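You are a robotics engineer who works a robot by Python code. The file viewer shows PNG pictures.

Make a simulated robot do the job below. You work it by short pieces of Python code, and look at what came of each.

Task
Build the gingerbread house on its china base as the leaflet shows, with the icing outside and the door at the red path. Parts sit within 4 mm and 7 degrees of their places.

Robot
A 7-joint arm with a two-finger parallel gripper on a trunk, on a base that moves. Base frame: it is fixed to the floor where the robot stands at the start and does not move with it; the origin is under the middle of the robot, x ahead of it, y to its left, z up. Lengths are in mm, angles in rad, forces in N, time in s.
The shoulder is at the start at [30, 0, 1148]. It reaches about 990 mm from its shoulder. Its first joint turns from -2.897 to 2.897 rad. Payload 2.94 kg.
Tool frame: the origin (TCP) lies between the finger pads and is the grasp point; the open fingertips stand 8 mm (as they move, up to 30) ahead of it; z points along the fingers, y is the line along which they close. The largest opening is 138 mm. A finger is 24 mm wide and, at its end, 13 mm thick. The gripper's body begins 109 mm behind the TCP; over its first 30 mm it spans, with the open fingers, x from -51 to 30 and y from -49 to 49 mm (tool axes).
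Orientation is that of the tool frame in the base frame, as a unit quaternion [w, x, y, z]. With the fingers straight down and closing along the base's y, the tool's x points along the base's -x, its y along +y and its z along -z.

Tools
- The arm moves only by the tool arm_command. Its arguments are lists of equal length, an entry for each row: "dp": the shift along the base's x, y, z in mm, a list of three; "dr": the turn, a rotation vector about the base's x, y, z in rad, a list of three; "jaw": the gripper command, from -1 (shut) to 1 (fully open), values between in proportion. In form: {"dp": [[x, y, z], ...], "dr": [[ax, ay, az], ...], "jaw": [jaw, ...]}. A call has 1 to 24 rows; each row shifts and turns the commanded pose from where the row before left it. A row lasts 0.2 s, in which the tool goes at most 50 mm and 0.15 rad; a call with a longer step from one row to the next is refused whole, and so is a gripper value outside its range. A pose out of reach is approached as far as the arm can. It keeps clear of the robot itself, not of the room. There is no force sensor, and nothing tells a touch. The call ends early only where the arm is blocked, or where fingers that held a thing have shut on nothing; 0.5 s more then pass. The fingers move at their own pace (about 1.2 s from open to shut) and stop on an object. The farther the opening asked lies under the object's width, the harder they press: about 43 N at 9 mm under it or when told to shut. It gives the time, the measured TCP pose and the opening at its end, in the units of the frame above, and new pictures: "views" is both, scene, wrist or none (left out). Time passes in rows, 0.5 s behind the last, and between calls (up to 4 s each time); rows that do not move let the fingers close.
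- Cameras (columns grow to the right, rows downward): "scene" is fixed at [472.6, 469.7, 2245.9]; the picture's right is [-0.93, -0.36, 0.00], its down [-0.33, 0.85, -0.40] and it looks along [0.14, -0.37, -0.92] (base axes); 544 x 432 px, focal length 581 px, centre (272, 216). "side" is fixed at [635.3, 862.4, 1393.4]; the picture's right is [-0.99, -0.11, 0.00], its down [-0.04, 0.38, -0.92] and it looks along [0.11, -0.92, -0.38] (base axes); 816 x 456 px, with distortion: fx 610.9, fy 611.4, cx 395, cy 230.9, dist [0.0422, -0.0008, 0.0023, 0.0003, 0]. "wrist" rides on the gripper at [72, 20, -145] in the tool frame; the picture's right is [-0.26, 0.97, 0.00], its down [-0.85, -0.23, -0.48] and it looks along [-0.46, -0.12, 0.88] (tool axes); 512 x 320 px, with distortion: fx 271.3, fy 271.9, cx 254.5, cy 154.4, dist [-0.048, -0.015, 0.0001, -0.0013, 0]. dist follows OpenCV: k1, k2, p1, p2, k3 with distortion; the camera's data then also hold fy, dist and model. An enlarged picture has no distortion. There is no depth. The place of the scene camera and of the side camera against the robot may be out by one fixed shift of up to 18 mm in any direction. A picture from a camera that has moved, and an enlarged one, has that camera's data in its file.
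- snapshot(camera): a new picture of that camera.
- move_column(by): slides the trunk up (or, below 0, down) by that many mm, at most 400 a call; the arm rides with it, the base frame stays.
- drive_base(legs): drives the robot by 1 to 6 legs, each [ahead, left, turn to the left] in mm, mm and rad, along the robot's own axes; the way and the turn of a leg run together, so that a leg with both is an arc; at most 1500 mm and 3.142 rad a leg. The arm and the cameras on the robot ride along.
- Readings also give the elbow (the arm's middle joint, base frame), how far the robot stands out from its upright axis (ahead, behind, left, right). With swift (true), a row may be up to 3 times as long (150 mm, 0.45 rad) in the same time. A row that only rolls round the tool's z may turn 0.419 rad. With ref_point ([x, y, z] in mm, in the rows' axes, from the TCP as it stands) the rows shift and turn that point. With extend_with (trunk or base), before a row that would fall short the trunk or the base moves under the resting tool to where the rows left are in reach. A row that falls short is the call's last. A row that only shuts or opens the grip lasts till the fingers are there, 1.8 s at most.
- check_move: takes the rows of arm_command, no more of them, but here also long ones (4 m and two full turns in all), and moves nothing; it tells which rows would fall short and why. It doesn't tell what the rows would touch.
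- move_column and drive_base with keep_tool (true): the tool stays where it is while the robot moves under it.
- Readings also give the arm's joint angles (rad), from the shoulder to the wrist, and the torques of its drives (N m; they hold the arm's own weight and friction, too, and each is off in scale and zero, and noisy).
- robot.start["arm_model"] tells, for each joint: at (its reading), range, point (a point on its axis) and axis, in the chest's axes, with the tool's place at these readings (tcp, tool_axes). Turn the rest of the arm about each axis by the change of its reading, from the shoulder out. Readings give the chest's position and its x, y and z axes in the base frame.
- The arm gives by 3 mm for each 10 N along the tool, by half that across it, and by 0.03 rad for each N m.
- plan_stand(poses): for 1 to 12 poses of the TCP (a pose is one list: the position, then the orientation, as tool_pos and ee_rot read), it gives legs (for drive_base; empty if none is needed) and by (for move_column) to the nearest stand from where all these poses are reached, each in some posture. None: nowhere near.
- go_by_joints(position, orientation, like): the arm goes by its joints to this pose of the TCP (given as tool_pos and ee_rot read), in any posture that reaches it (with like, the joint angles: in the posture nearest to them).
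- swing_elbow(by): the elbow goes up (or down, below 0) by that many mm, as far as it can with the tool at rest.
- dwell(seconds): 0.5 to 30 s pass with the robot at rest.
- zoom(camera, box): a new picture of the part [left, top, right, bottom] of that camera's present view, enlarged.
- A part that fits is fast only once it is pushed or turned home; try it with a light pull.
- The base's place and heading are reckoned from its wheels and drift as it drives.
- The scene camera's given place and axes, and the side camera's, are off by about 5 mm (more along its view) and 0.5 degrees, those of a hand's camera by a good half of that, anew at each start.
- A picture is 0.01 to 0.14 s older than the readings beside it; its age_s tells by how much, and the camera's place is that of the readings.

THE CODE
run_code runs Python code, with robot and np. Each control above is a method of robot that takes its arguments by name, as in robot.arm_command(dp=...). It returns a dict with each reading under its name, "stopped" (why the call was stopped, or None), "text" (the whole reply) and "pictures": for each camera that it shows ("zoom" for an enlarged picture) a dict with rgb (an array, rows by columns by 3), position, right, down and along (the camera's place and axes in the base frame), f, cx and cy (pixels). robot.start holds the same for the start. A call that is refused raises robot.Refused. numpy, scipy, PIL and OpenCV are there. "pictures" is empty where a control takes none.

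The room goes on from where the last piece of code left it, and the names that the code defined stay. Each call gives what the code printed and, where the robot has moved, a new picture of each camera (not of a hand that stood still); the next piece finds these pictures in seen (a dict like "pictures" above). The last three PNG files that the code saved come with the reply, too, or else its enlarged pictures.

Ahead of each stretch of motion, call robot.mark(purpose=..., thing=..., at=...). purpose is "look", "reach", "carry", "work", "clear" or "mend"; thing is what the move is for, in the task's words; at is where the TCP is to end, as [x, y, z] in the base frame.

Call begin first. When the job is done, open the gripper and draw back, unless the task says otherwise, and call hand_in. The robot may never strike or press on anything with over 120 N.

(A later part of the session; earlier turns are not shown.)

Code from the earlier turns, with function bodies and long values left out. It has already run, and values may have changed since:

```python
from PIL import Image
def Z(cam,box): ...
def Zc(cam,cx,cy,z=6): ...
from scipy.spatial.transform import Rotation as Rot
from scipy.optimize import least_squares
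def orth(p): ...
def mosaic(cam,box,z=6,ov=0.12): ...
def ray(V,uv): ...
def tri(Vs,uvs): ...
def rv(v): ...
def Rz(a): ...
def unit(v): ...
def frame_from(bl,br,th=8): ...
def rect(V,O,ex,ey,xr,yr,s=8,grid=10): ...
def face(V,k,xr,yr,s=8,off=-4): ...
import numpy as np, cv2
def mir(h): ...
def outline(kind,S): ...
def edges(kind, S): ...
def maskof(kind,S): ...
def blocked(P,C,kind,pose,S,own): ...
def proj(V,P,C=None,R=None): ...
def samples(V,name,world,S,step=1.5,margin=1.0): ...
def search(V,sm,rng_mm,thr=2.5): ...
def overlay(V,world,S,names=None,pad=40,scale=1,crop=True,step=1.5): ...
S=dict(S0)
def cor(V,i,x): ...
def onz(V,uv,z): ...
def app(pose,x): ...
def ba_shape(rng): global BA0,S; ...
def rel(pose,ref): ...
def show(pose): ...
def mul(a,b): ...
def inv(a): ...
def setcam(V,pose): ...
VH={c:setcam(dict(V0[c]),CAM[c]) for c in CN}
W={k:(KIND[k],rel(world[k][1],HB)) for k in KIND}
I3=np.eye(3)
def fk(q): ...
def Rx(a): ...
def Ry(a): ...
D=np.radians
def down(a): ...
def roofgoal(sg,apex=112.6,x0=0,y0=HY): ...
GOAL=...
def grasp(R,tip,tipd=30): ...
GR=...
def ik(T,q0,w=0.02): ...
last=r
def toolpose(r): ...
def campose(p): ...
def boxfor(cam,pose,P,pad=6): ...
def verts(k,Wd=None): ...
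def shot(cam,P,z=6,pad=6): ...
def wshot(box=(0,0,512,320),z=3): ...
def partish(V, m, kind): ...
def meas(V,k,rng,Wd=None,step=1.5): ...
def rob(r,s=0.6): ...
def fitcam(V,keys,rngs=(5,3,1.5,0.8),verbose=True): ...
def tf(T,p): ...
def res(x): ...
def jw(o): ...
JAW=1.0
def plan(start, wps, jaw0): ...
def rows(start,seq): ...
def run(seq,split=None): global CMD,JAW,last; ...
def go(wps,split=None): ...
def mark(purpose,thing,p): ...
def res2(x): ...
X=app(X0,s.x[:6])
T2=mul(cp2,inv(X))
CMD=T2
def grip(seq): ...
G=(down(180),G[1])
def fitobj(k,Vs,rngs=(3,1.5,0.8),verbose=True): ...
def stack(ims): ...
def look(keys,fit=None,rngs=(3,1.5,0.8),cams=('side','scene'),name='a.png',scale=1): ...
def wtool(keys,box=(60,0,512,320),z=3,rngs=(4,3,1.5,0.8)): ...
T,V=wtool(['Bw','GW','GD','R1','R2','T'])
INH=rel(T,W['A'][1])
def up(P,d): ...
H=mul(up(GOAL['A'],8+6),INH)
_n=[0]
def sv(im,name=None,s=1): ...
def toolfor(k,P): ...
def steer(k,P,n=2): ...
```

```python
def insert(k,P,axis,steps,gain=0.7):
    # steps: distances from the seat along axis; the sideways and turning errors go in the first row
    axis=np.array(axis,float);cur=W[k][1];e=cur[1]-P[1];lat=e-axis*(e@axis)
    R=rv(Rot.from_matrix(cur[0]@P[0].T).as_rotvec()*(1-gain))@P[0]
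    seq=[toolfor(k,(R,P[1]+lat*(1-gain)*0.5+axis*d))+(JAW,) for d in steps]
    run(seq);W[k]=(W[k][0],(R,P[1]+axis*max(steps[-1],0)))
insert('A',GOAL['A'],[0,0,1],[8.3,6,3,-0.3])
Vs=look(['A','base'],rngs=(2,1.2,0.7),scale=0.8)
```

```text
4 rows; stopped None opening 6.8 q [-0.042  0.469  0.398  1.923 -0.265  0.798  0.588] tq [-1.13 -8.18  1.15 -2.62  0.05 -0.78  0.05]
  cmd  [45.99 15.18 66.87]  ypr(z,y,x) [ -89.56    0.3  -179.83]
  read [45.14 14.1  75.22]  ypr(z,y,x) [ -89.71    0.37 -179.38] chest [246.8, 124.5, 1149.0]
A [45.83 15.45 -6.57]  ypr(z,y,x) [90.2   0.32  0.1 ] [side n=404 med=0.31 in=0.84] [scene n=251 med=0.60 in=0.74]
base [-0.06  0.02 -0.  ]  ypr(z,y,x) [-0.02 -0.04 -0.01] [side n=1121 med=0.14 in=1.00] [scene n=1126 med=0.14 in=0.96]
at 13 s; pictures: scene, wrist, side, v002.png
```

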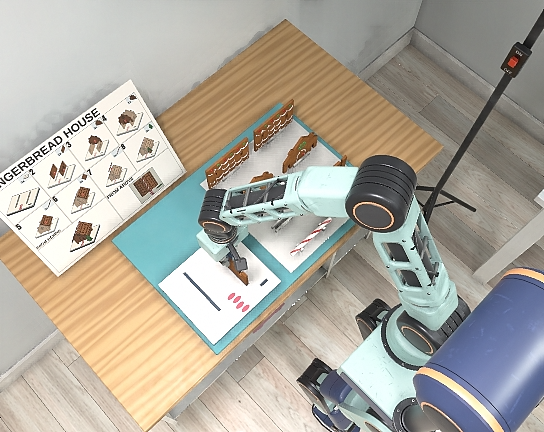

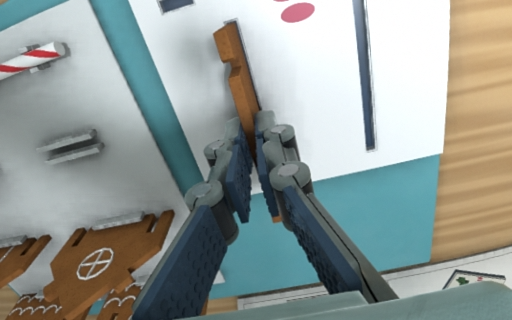

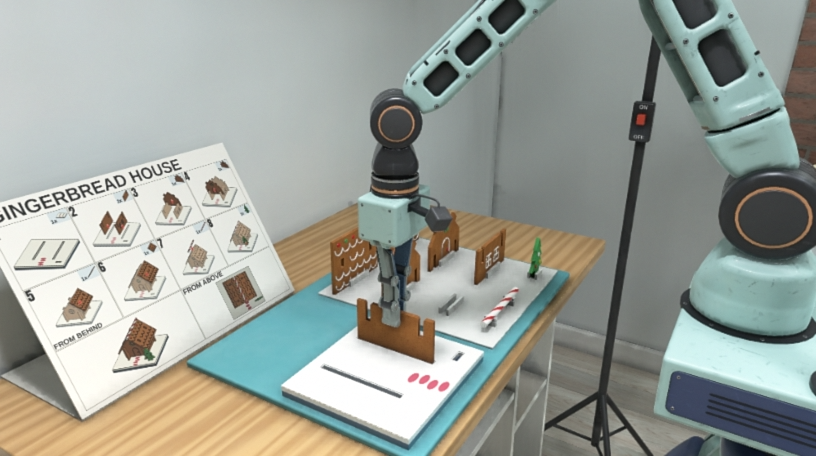

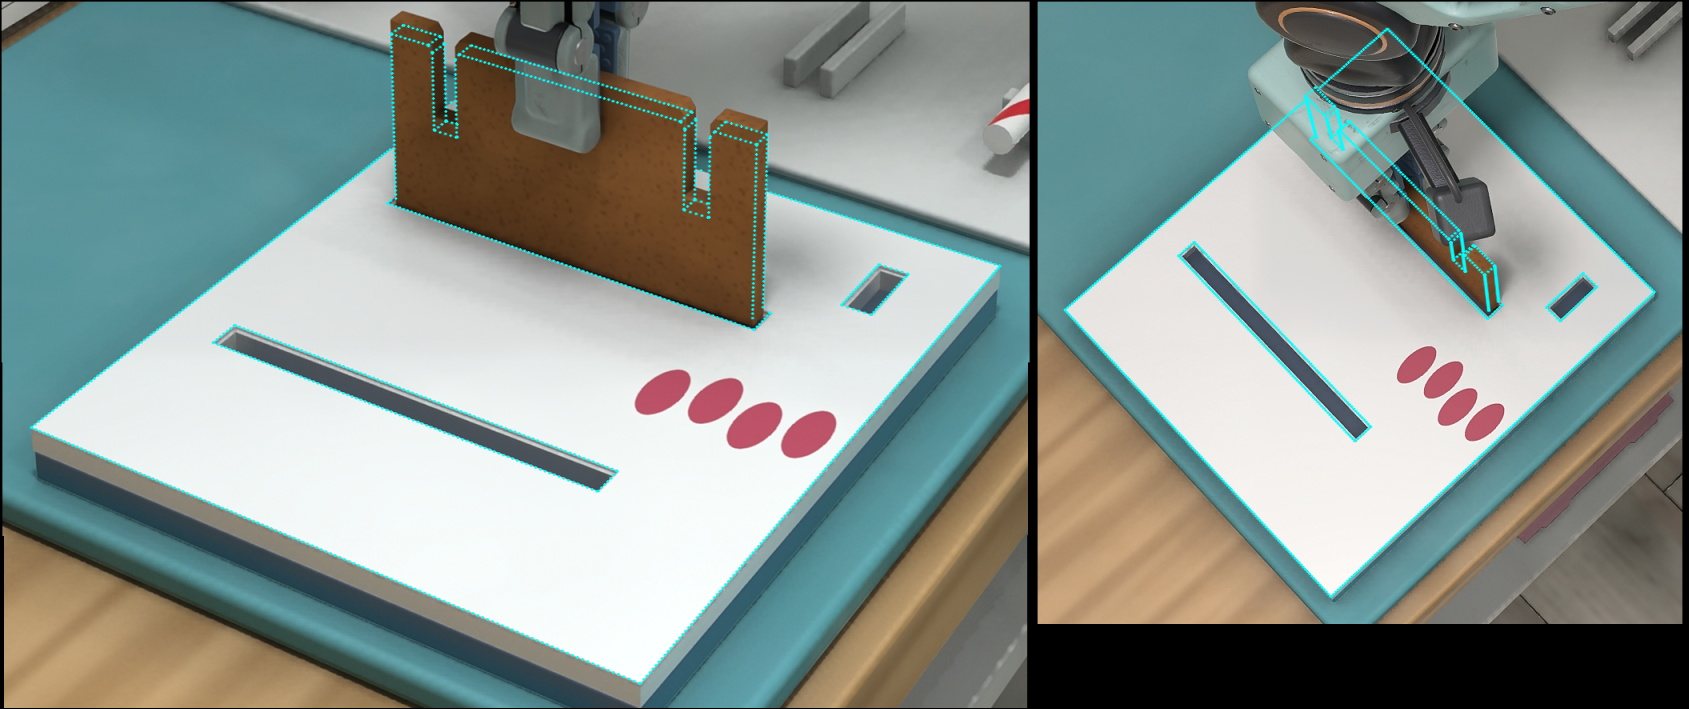

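```python
def score(k,Vs):
    return sum(int((np.abs(m['off'])<0.7).sum()) for m in (meas(V,k,0.7,step=1.0) for V in Vs) if len(m['uv']))
def multifit(k,Vs,offs,rngs=(2,1.2,0.7)):
    p0=W[k][1];best=None
    for o in offs:
        W[k]=(W[k][0],(p0[0],p0[1]+o));fitobj(k,Vs,rngs,False);sc=score(k,Vs)
        if best is None or sc>best[0]: best=(sc,W[k])
    W[k]=best[1];fitobj(k,Vs,(0.7,))
multifit('A',Vs,[np.array([0,0,z]) for z in(2,4,6)])
T,V=wtool(['base','GW','GD','R1'],box=(0,0,460,320),z=4);print('in hand',show(rel(T,W['A'][1])))
sv(stack([overlay(V_,W,S,['A'],scale=1.5) for V_ in Vs]))
sv(Zc('wrist',230,40,6),s=2)
a=rect(VH['side'],np.array([45,0,0.]),-I3[1],I3[2],(-88,-58),(-12,8),s=25,grid=2);b=rect(VH['scene'],np.array([0,0,0.]),I3[0],I3[1],(63,93),(-83,-63),s=25,grid=2)
sv(np.hstack([a,b]))
```

```text
A [45.66 15.3  -1.38]  ypr(z,y,x) [90.2   0.07 -0.42] [side n=557 med=0.33 in=0.87] [scene n=257 med=0.32 in=0.88]
cam fit n=869 med=0.25 inl=0.79
tool [45.16 14.9  74.98]  ypr(z,y,x) [ -89.56    0.24 -179.6 ]
in hand [-0.49 -0.05 76.36]  ypr(z,y,x) [-179.76    0.3   179.99]
at 13 s; pictures: v003.png, v004.png, v005.png
```

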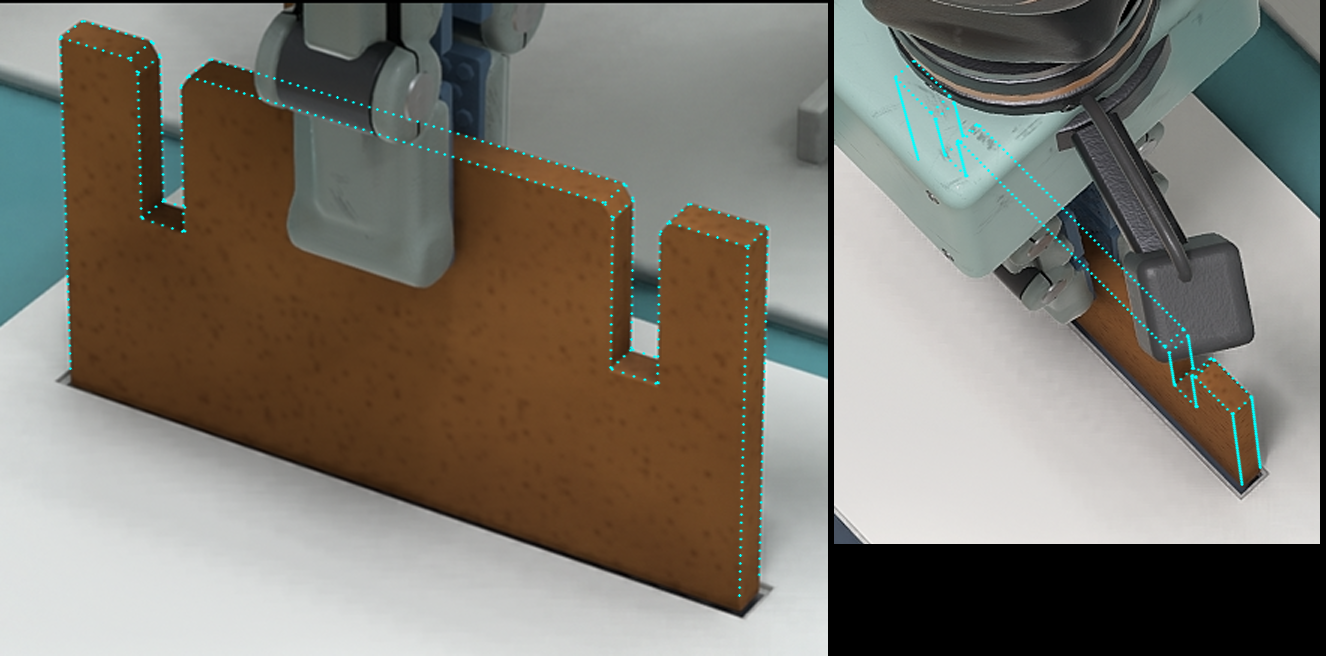

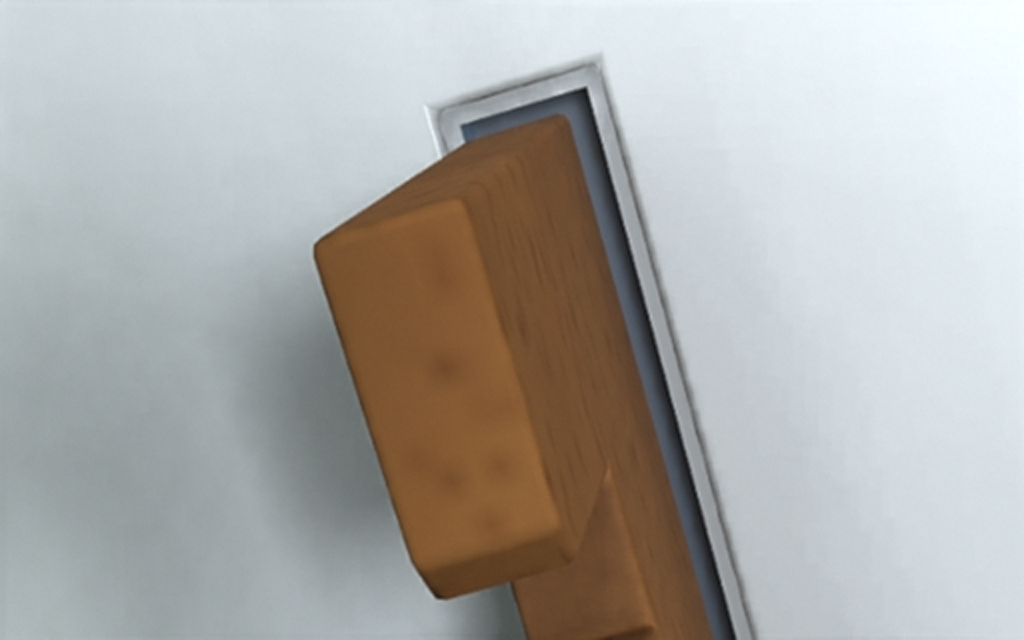

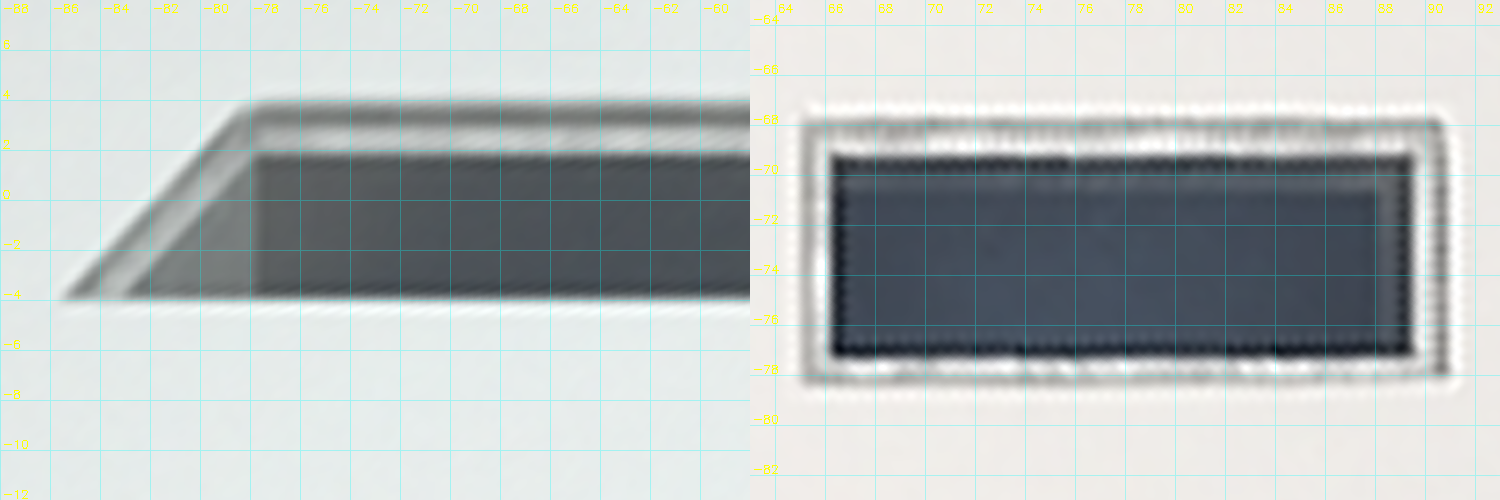

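```python
def nudge(steps,about=None):
    # steps: (dx,dy,dz[,rx,ry,rz in degrees]) for each row, house axes; turns are about the point 'about'
    seq=[];R,p=CMD;c=p.copy() if about is None else np.array(about,float)
    for s_ in steps:
        s_=np.r_[s_,np.zeros(6-len(s_))];Q=rv(D(s_[3:]));R=Q@R;p=Q@(p-c)+c+s_[:3];c=c+s_[:3];seq.append((R,p,JAW))
    run(seq)
mark('mend','side wall',mul(GOAL['A'],INH)[1])
nudge([(0,0,5.7),(-0.5,0,0,0,0,-0.1)])
Vs=look(['A'],fit=[],name=None);multifit('A',Vs,[np.array([0,0,z]) for z in(-2,0,2,4,6)])
```

```text
2 rows; stopped None opening 6.8 q [-0.042  0.466  0.398  1.925 -0.264  0.799  0.588] tq [ -1.27 -16.43   1.91  -8.09   0.1   -0.71   0.04]
  cmd  [45.49 15.18 72.57]  ypr(z,y,x) [ -89.66    0.3  -179.83]
  read [45.01 14.15 75.22]  ypr(z,y,x) [ -89.71    0.37 -179.38] chest [248.5, 124.3, 1148.3]
A [45.74 15.41 -1.39]  ypr(z,y,x) [90.23  0.07 -0.61] [side n=553 med=0.36 in=0.87] [scene n=258 med=0.29 in=0.88]
at 13 s; pictures: scene, wrist, side, 194_zoom.png, 195_zoom.png, 196_zoom.png
```

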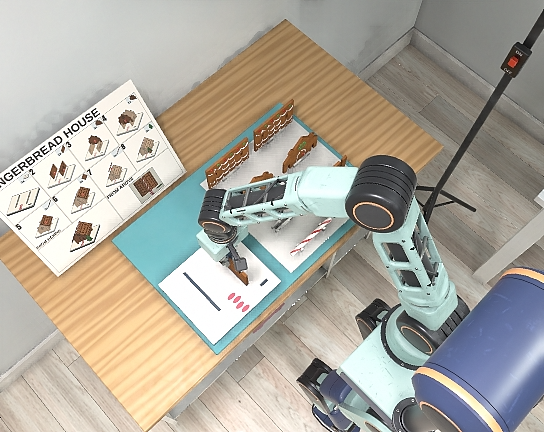

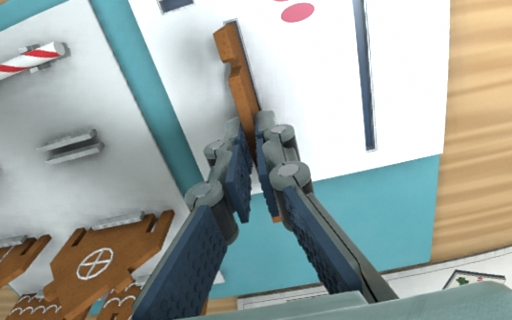

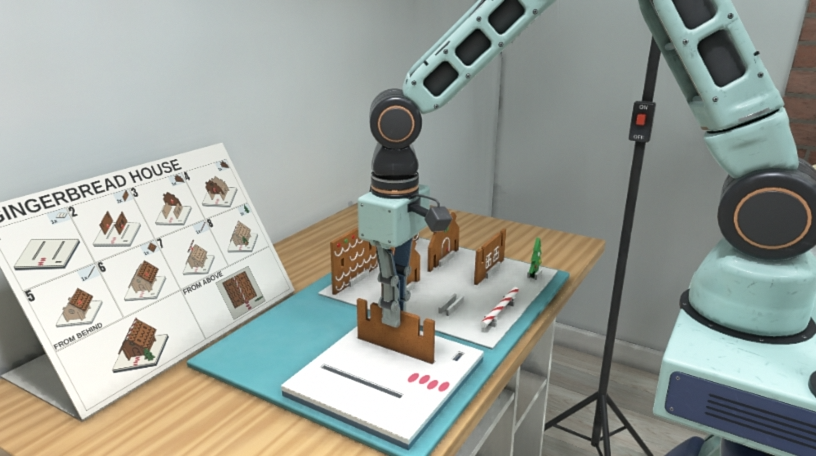

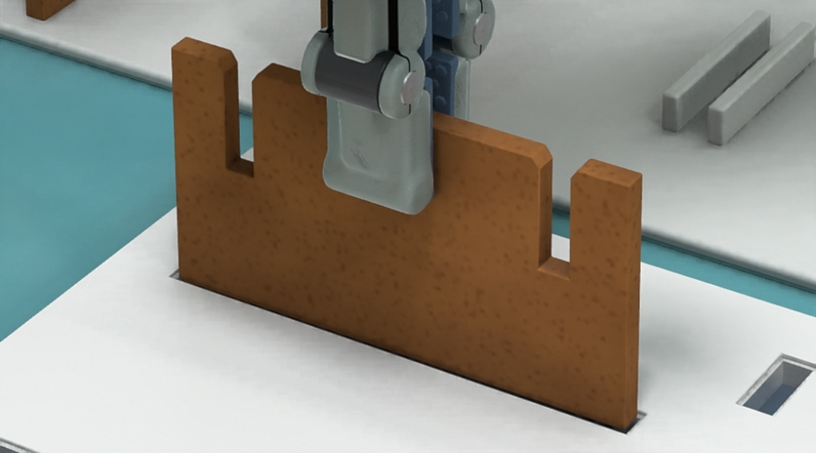

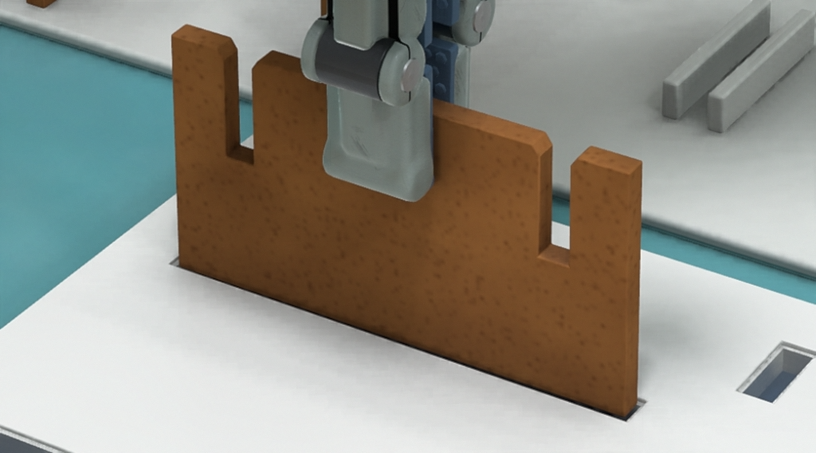

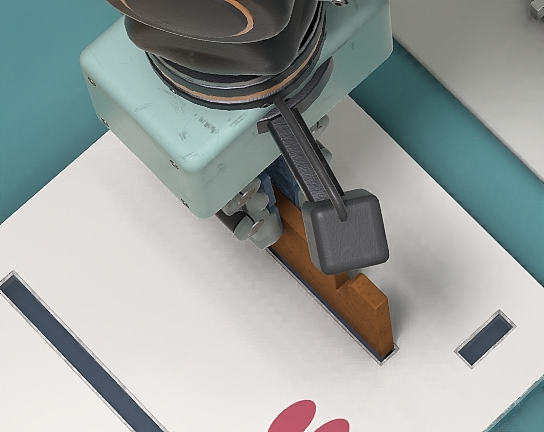

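```python
nudge([(-0.2,0,1.5)])
Vs=look(['A'],fit=[],name=None);multifit('A',Vs,[np.array([0,0,z]) for z in(-2,0,2)]);sv(stack([overlay(V_,W,S,['A'],scale=0.7) for V_ in Vs]))
```

```text
1 rows; stopped None opening 6.8 q [-0.04   0.469  0.4    1.925 -0.26   0.794  0.585] tq [ -1.08 -19.73   2.29  -9.9    0.1   -0.59   0.01]
  cmd  [45.29 15.18 74.07]  ypr(z,y,x) [ -89.66    0.3  -179.83]
  read [42.21 14.75 73.82]  ypr(z,y,x) [ -89.82    0.32 -179.6 ] chest [248.9, 124.3, 1148.5]
A [44.56 15.74 -3.08]  ypr(z,y,x) [90.15  0.14 -0.36] [side n=540 med=0.32 in=0.87] [scene n=261 med=0.39 in=0.89]
at 14 s; pictures: scene, wrist, side, v006.png
```

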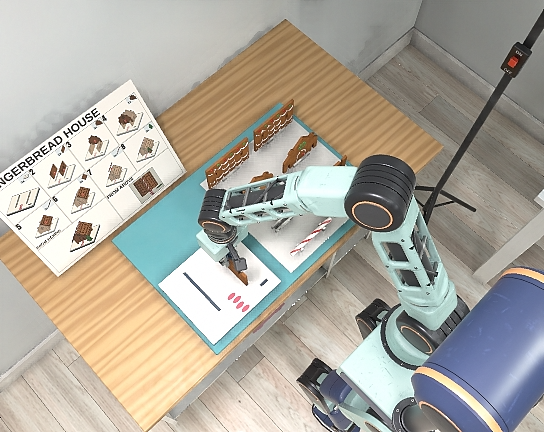

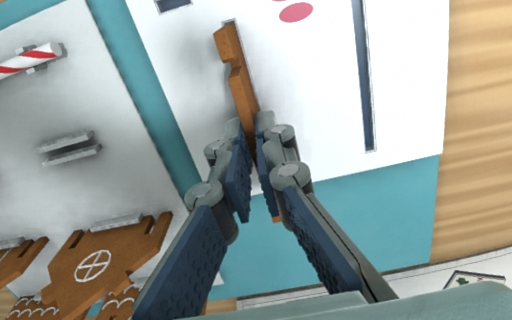

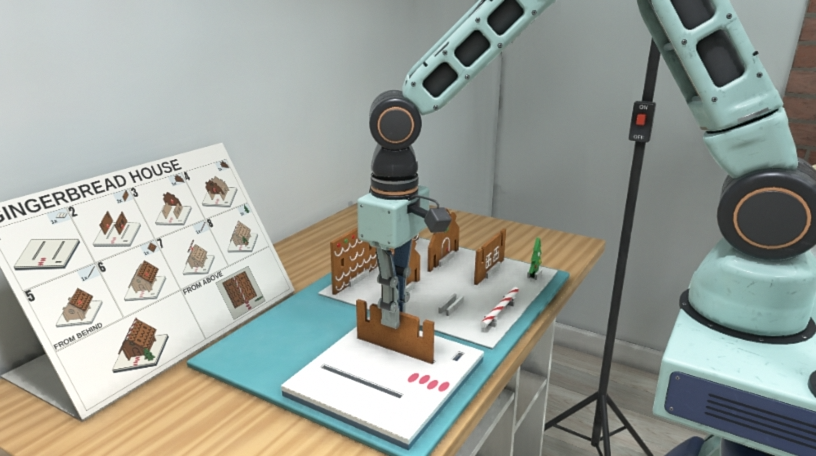

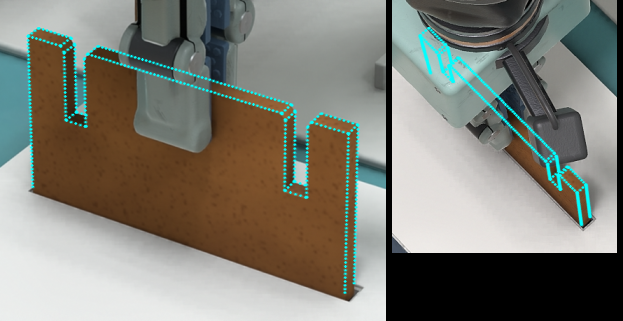

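```python
mark('carry','side wall',mul(GOAL['A'],INH)[1])
nudge([(0.3,-0.4,-3),(0,0,-2.6)])
def chk(k,axis=(0,0,1),offs=(0,2,4,6),keys=None,scale=0.8):
    Vs=look(keys or [k],fit=[],name=None);multifit(k,Vs,[np.array(axis)*z for z in offs])
    for o in (keys or []):
        if o!=k: fitobj(o,Vs,(2,1.2,0.7))
    sv(stack([overlay(V_,W,S,keys or [k],scale=scale) for V_ in Vs]));return Vs
W['A']=('wall',GOAL['A']);Vs=chk('A')
```

```text
2 rows; stopped None opening 6.8 q [-0.044  0.475  0.394  1.934 -0.265  0.777  0.59 ] tq [ -0.16 -19.51   2.33  -8.03   0.16  -0.24  -0.04]
  cmd  [45.59 14.78 68.47]  ypr(z,y,x) [ -89.66    0.3  -179.83]
  read [42.66 13.75 69.62]  ypr(z,y,x) [ -89.71    0.54 -179.65] chest [249.0, 124.3, 1148.6]
A [44.62 15.8  -7.69]  ypr(z,y,x) [90.18 -0.11 -0.36] [side n=540 med=0.38 in=0.87] [scene n=262 med=0.35 in=0.86]
at 15 s; pictures: scene, wrist, side, v007.png
```

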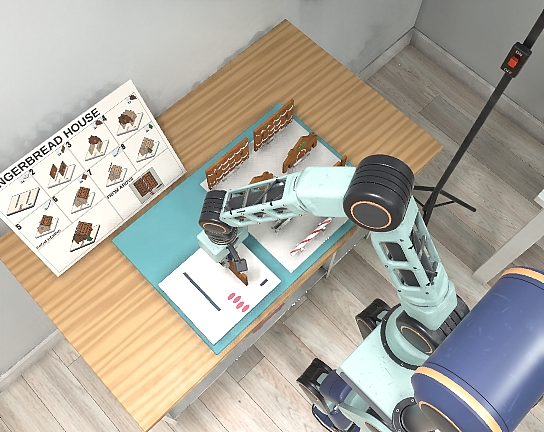

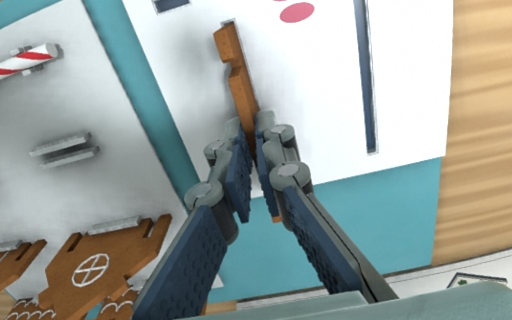

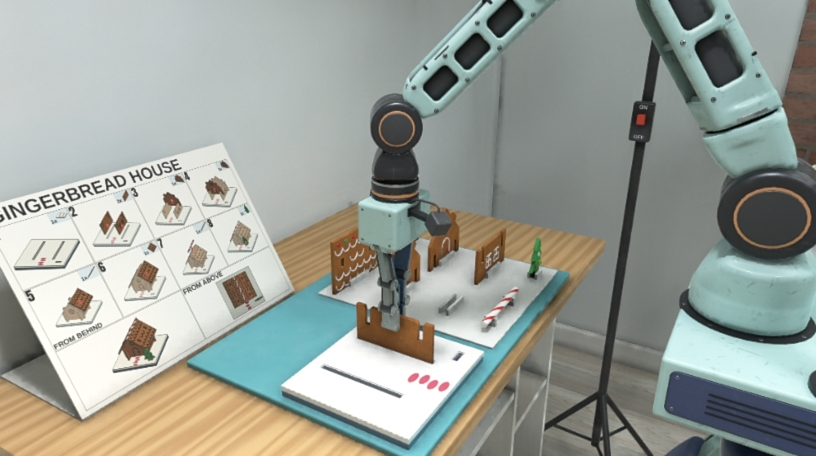

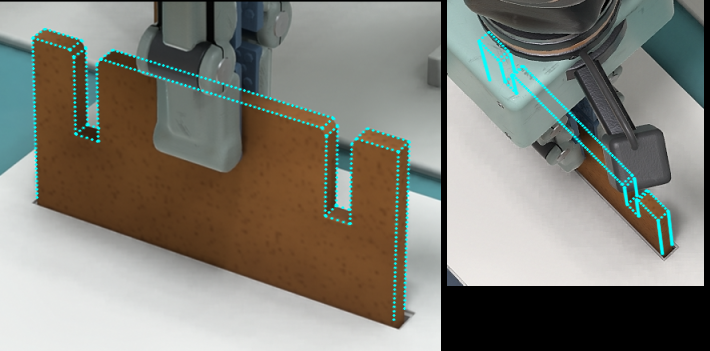

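```python
def release(o=28): return [(CMD[0],CMD[1],jw(o))]
G=mul(W['Bw'][1],GR['Bw']);G=(down(0),G[1])
mark('clear','side wall',CMD[1])
run(release())
mark('reach','second side wall',G[1])
go([dict(p=CMD[1]+[0,0,26],v=25),dict(p=[CMD[1][0],CMD[1][1],135],r=35),dict(p=[G[1][0],G[1][1],135],R=G[0],r=35),dict(p=G[1]+[0,0,28]),dict(p=G[1],v=20,o=24)])
Vs=look(['A','base'],rngs=(3,2,1.2,0.7),scale=0.6)
T,V=wtool(['Bw','GW','GD','R1','R2','T']);print('in hand',show(rel(T,W['Bw'][1])))
```

```text
1 rows; stopped None opening 28.4 q [-0.044  0.473  0.396  1.934 -0.265  0.775  0.59 ] tq [ -0.31 -19.22   2.04  -7.9    0.08  -0.05   0.01]
  cmd  [45.59 14.78 68.47]  ypr(z,y,x) [ -89.66    0.3  -179.83]
  read [42.66 13.75 69.72]  ypr(z,y,x) [ -89.71    0.54 -179.65] chest [248.9, 124.3, 1148.6]
17 rows; stopped None opening 24.6 q [ 0.822  0.511  0.503  1.929 -0.328  0.785 -1.705] tq [ -0.64 -19.95   2.44  -7.57   0.06  -0.13   0.05]
  cmd  [387.27  10.02  63.17]  ypr(z,y,x) [  0.   0. 180.]
  read [385.47   7.83  63.41]  ypr(z,y,x) [   0.18    0.39 -179.75] chest [249.0, 124.2, 1148.4]
A [44.65 15.68 -7.73]  ypr(z,y,x) [90.16 -0.04  0.05] [side n=605 med=0.35 in=0.89] [scene n=626 med=0.22 in=0.94]
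base [-0.1   0.    0.05]  ypr(z,y,x) [-0.01 -0.03  0.  ] [side n=1181 med=0.17 in=1.00] [scene n=1325 med=0.16 in=0.97]
cam fit n=1361 med=0.35 inl=0.81
tool [386.44   8.12  62.33]  ypr(z,y,x) [   0.16    0.24 -179.98]
in hand [-0.83 -1.91 75.16]  ypr(z,y,x) [  0.16   0.24 179.97]
at 19 s; pictures: scene, wrist, side, v008.png
```

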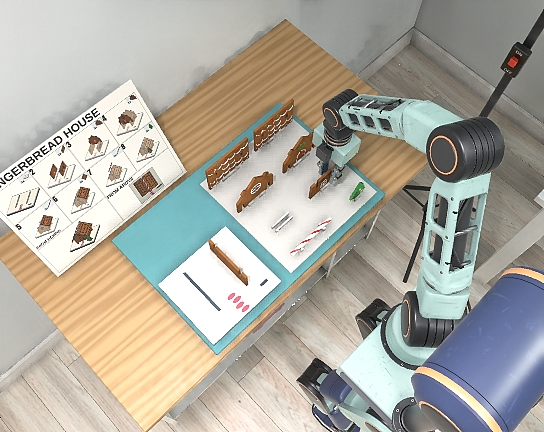

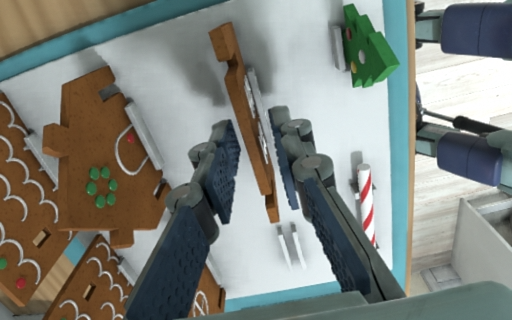

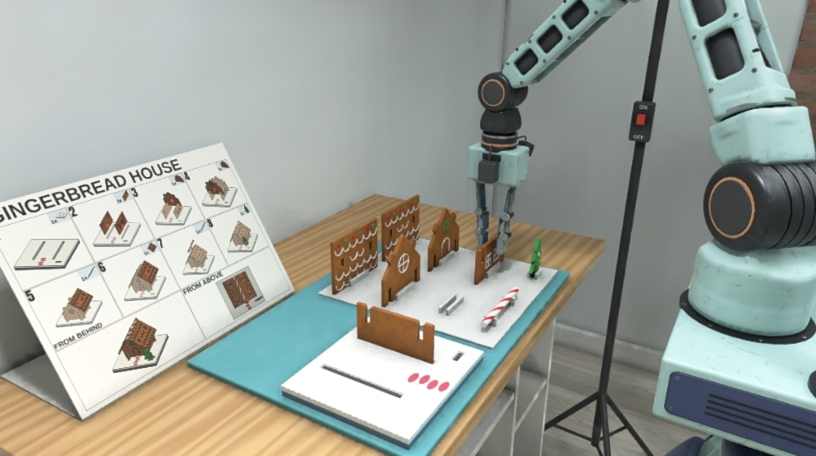

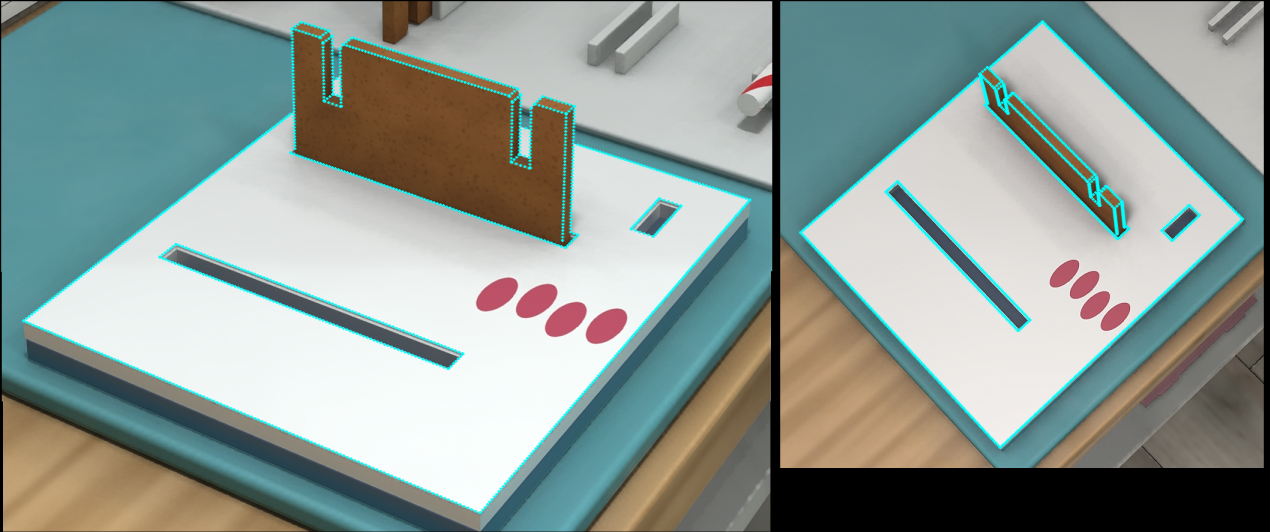

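```python
def closeon(dp,dr=(0,0,0)):
    p=CMD[1]+np.array(dp,float);R=rv(D(np.array(dr,float)))@CMD[0]
    run([(R,p,jw(17)),(R,p,-1.0)])
closeon((0.3,1.9,0))
INH=(down(0),np.array([-0.5,0,75.2]))
assert 5<last['opening']<9
H=mul(up(GOAL['Bw'],8+4),INH);H=(H[0],H[1]+[1.2,0,-0.7])
mark('carry','second side wall',mul(GOAL['Bw'],INH)[1])
go([dict(p=CMD[1]+[0,0,18],v=14),dict(p=[CMD[1][0],CMD[1][1],150],r=35),dict(p=[70,H[1][1],162],R=H[0]),dict(p=[H[1][0],H[1][1],162],r=35),dict(p=H[1]+[0,0,12]),dict(p=H[1],v=10)])
W['Bw']=('wall',up(GOAL['Bw'],12))
Vs=look(['Bw'],scale=1)
```

```text
2 rows; stopped None opening 6.9 q [ 0.819  0.517  0.503  1.918 -0.33   0.791 -1.702] tq [ -0.28 -19.91   2.43  -7.58   0.07  -0.15   0.03]
  cmd  [387.57  11.92  63.17]  ypr(z,y,x) [  0.   0. 180.]
  read [385.4   10.66  63.61]  ypr(z,y,x) [   0.18    0.39 -179.75] chest [248.9, 124.3, 1148.4]
21 rows; stopped None opening 6.9 q [-0.175  0.559  0.463  1.775 -0.314  0.876  0.784] tq [ -0.48 -21.68   2.58  -8.6    0.15   0.08   0.01]
  cmd  [-43.8  15.7  78.5]  ypr(z,y,x) [-90.   0. 180.]
  read [-45.37  15.84  80.12]  ypr(z,y,x) [-89.96   0.22 179.95] chest [248.9, 124.3, 1148.0]
Bw [-44.26  16.79   3.77]  ypr(z,y,x) [-90.11  -0.1   -0.28] [side n=682 med=0.29 in=0.87] [scene n=200 med=0.22 in=0.84]
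at 25 s; pictures: scene, wrist, side, v009.png
```

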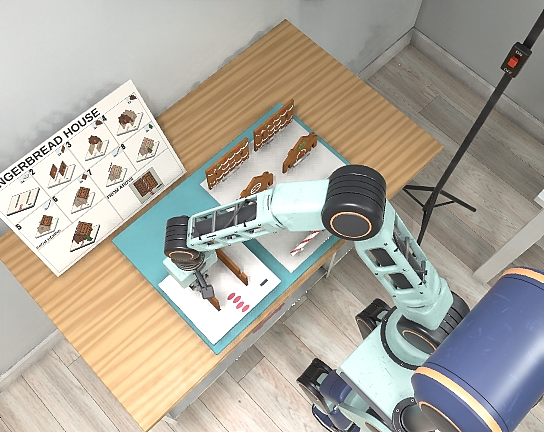

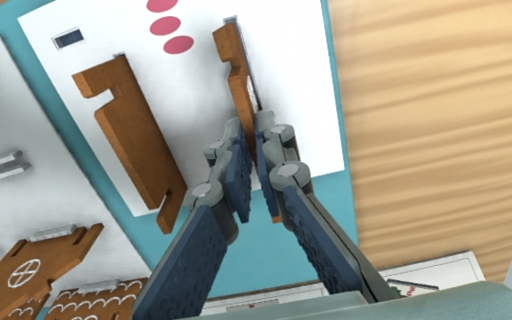

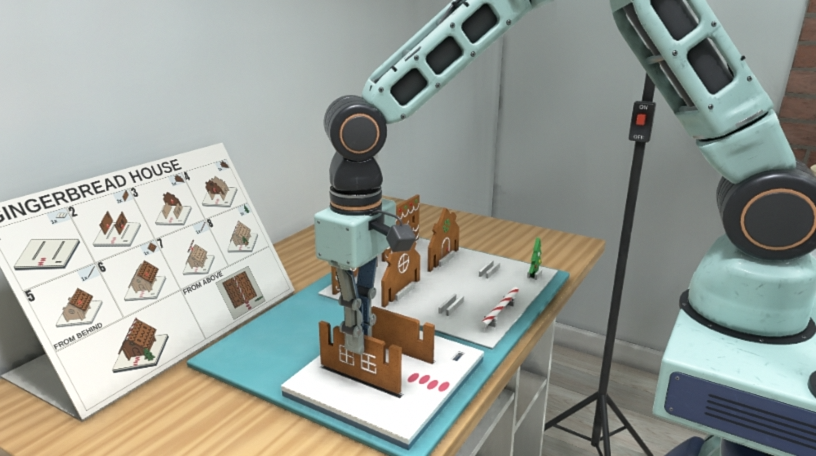

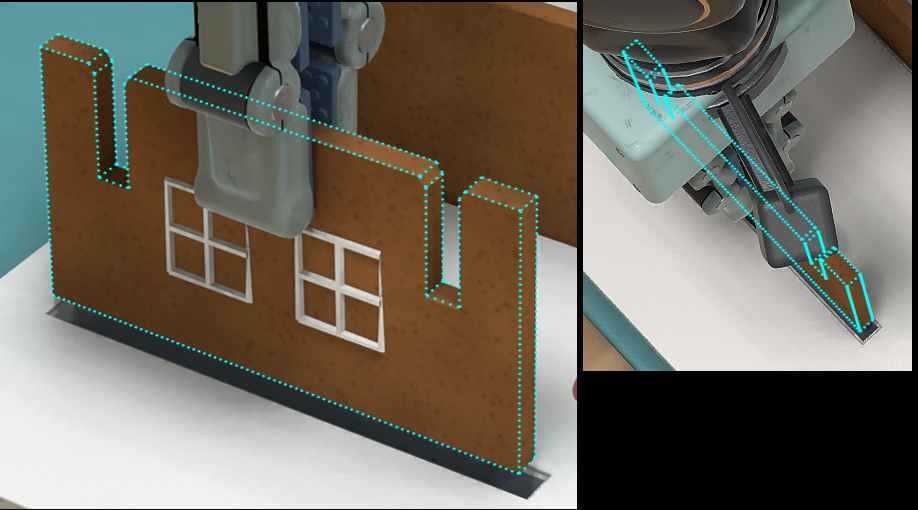

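```python
def shift(k,steps,about=None):
    c0=CMD;nudge(steps,W[k][1][1] if about is None else about);W[k]=(W[k][0],mul(mul(CMD,inv(c0)),W[k][1]))
shift('Bw',[(-0.8,-1.45,-2.8)])
Vs=look(['Bw'],rngs=(2,1.2,0.7),scale=0.6)
```

```text
1 rows; stopped None opening 6.9 q [-0.178  0.562  0.459  1.778 -0.318  0.871  0.789] tq [ -0.94 -20.99   2.3   -8.3    0.03  -0.08   0.04]
  cmd  [-44.6   14.25  75.7 ]  ypr(z,y,x) [-90.   0. 180.]
  read [-45.62  15.4   77.32]  ypr(z,y,x) [-89.96   0.22 179.95] chest [249.2, 124.7, 1147.0]
Bw [-45.14  15.95   0.38]  ypr(z,y,x) [-90.14  -0.15  -0.34] [side n=527 med=0.30 in=0.89] [scene n=162 med=0.28 in=0.73]
at 25 s; pictures: scene, wrist, side, v010.png
```

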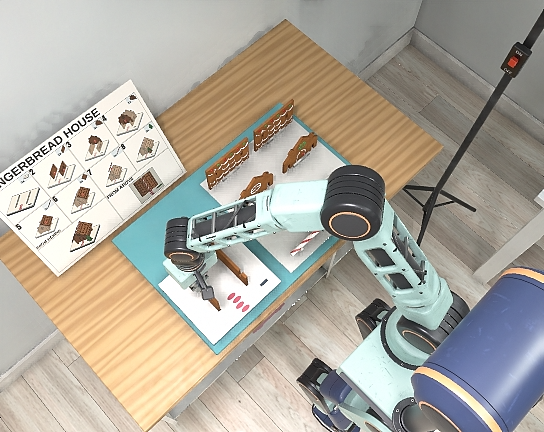

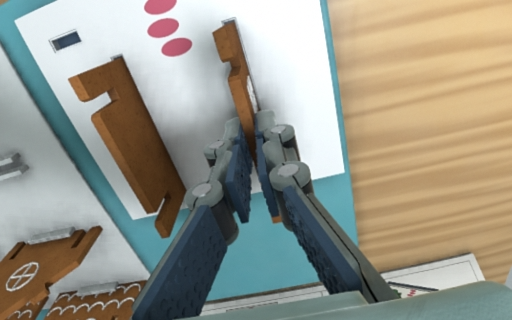

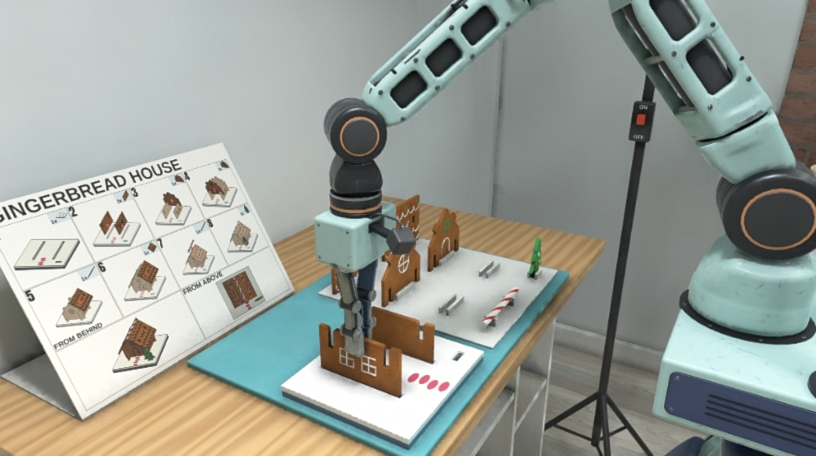

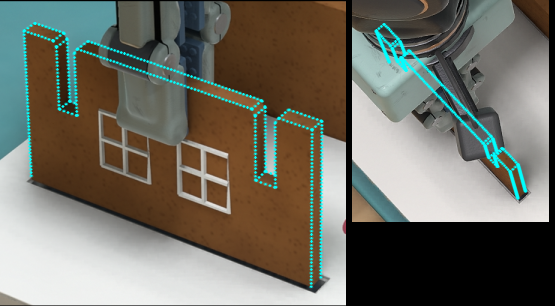

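```python
shift('Bw',[(0.05,-0.7,-0.6),(0,0,-2.4)])
Vs=chk('Bw',offs=(0,1.5),scale=0.6)
if W['Bw'][1][1][2]<-2.0:
    z=W['Bw'][1][1][2];shift('Bw',[(0,0,-3),(0,0,-8.1-z+3)]);Vs=chk('Bw',offs=(0,2,4),scale=0.6)
```

```text
2 rows; stopped None opening 6.9 q [-0.18   0.565  0.459  1.78  -0.318  0.867  0.791] tq [ -0.71 -19.28   2.54  -7.58   0.15  -0.21   0.  ]
  cmd  [-44.55  13.55  72.7 ]  ypr(z,y,x) [-90.   0. 180.]
  read [-46.87  13.08  74.02]  ypr(z,y,x) [-89.96   0.11 179.97] chest [248.8, 124.7, 1147.1]
Bw [-45.26  14.1   -1.5 ]  ypr(z,y,x) [-90.13  -0.22  -0.3 ] [side n=529 med=0.30 in=0.88] [scene n=173 med=0.33 in=0.77]
at 26 s; pictures: scene, wrist, side, v011.png
```

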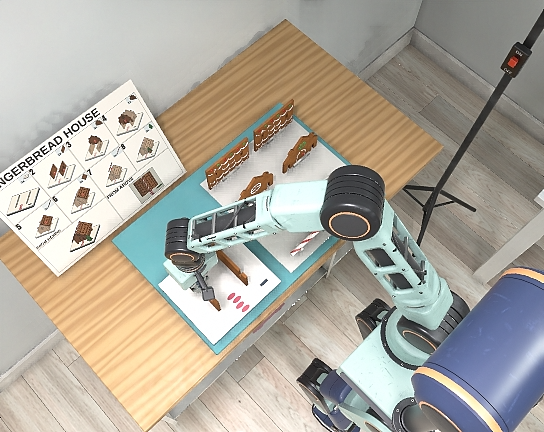

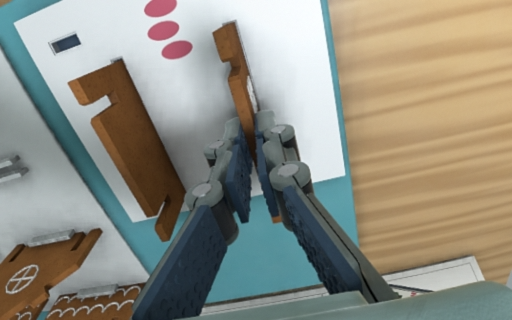

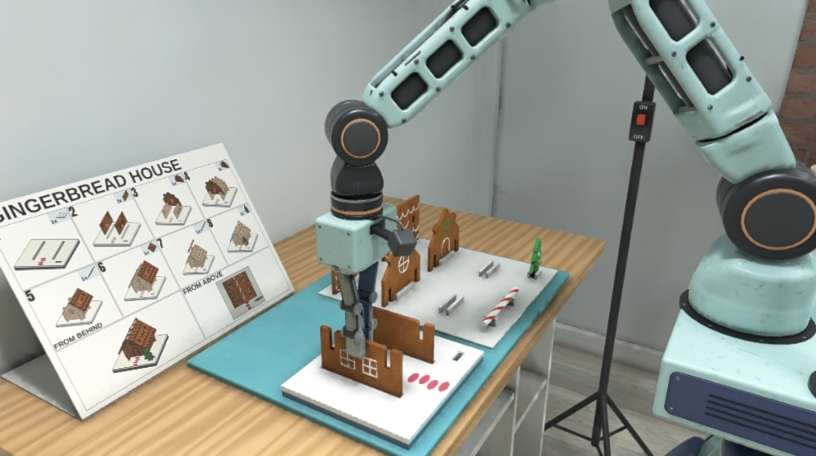

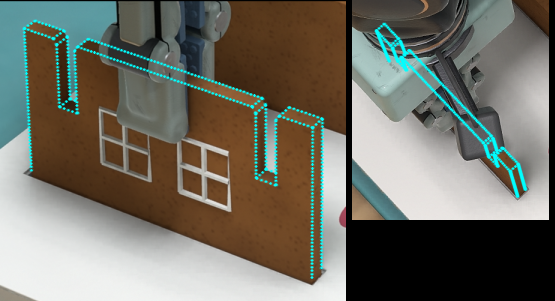

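```python
shift('Bw',[(0.2,1.0,0.6)])
Vs=chk('Bw',offs=(-2,0),scale=0.6)
```

```text
1 rows; stopped None opening 6.9 q [-0.18   0.565  0.459  1.778 -0.318  0.869  0.789] tq [ -0.39 -21.27   2.37  -8.27   0.02  -0.27   0.06]
  cmd  [-44.35  14.55  73.3 ]  ypr(z,y,x) [-90.   0. 180.]
  read [-46.91  13.17  74.02]  ypr(z,y,x) [-89.96  -0.   180.  ] chest [249.0, 124.7, 1147.0]
Bw [-45.31  14.13  -1.75]  ypr(z,y,x) [-90.07  -0.41  -0.28] [side n=526 med=0.30 in=0.88] [scene n=171 med=0.34 in=0.76]
at 27 s; pictures: scene, wrist, side, v012.png
```

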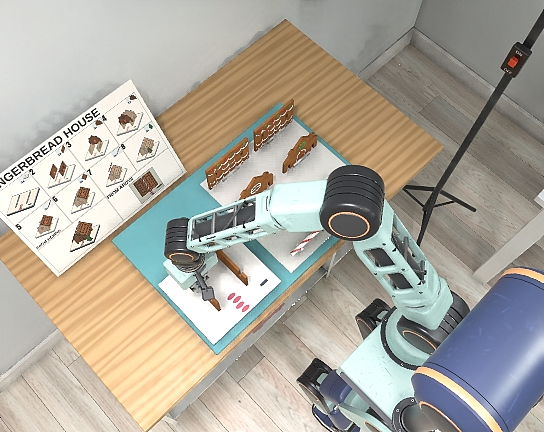

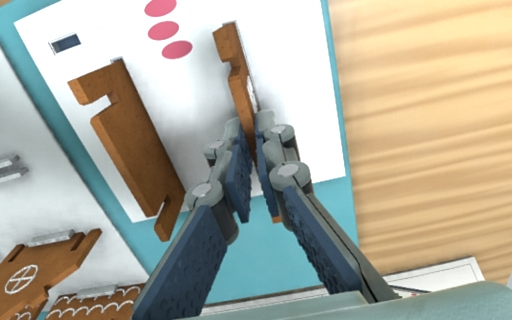

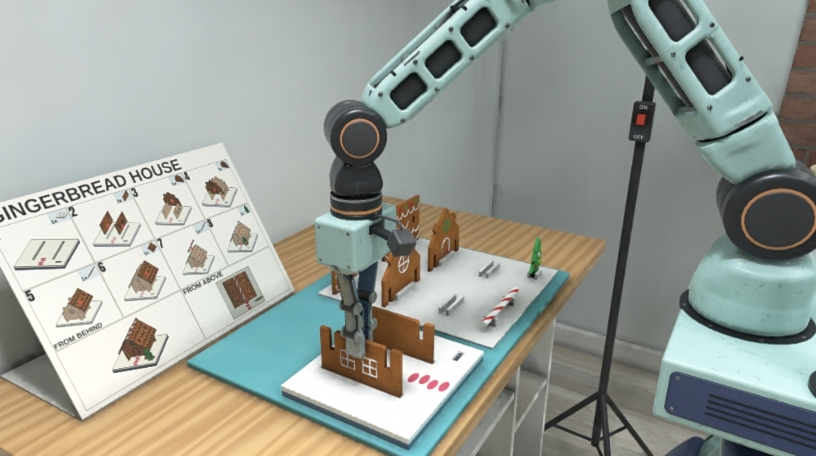

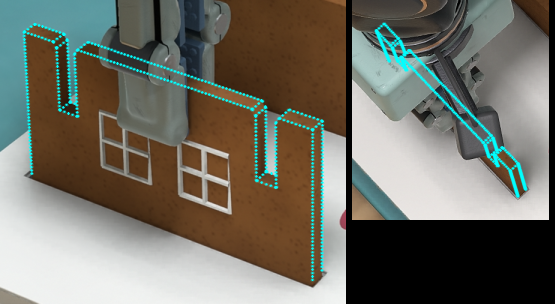

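```python
shift('Bw',[(0.1,1.2,0.2)])
Vs=chk('Bw',offs=(-2,0),scale=0.6)
```

```text
1 rows; stopped None opening 6.9 q [-0.182  0.569  0.457  1.775 -0.319  0.869  0.789] tq [ -0.92 -21.54   2.39  -9.72  -0.02  -0.51   0.05]
  cmd  [-44.25  15.75  73.5 ]  ypr(z,y,x) [-90.   0. 180.]
  read [-46.35  14.85  74.62]  ypr(z,y,x) [-89.96   0.11 179.97] chest [249.0, 124.7, 1147.0]
Bw [-45.54  15.81  -1.89]  ypr(z,y,x) [-90.14  -0.29  -0.36] [side n=544 med=0.29 in=0.88] [scene n=149 med=0.29 in=0.78]
at 27 s; pictures: scene, wrist, side, v013.png
```

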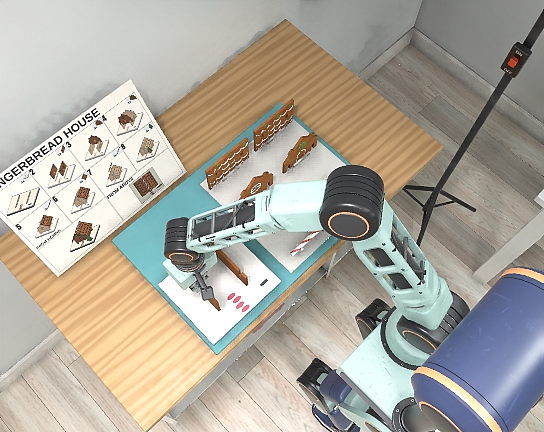

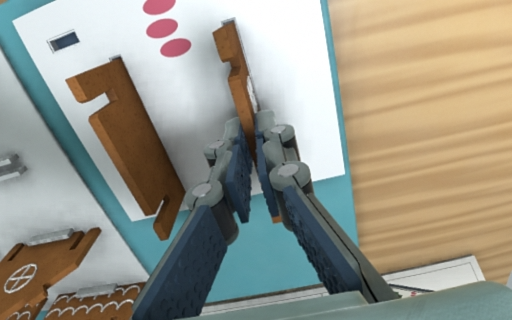

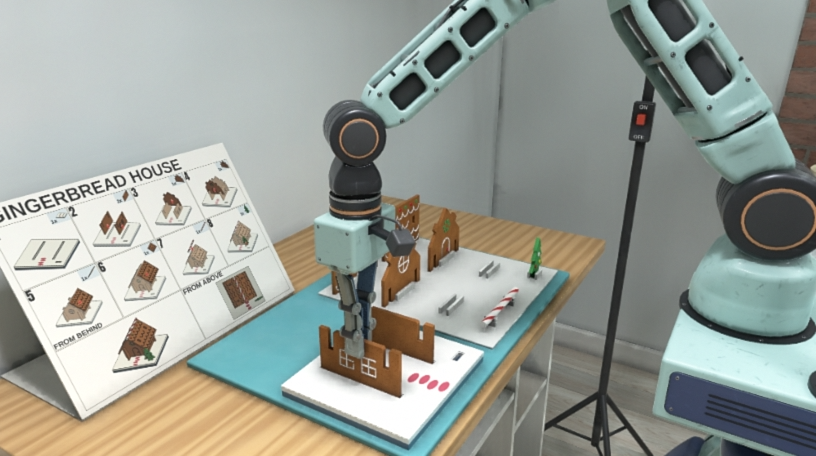

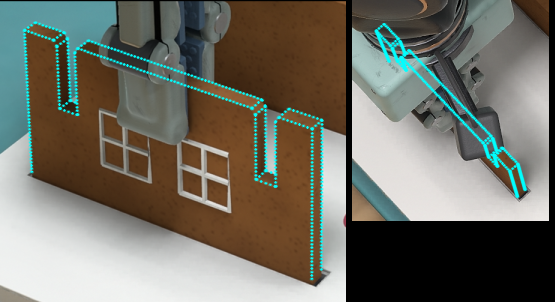

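```python
shift('Bw',[(0.3,0,-2),(0,0,-2.3),(0,-0.3,-2.1)])
Vs=chk('Bw',offs=(0,2,4,6),scale=0.6)
```

```text
3 rows; stopped None opening 6.9 q [-0.185  0.576  0.452  1.782 -0.325  0.852  0.794] tq [ -0.88 -20.56   2.25  -8.37  -0.02  -0.44   0.07]
  cmd  [-43.95  15.45  67.1 ]  ypr(z,y,x) [-90.   0. 180.]
  read [-46.63  14.72  68.52]  ypr(z,y,x) [-90.07   0.31 179.81] chest [249.0, 124.8, 1147.0]
Bw [-45.61  15.75  -7.53]  ypr(z,y,x) [-90.11  -0.17  -0.39] [side n=519 med=0.33 in=0.88] [scene n=136 med=0.35 in=0.69]
at 28 s; pictures: scene, wrist, side, v014.png
```

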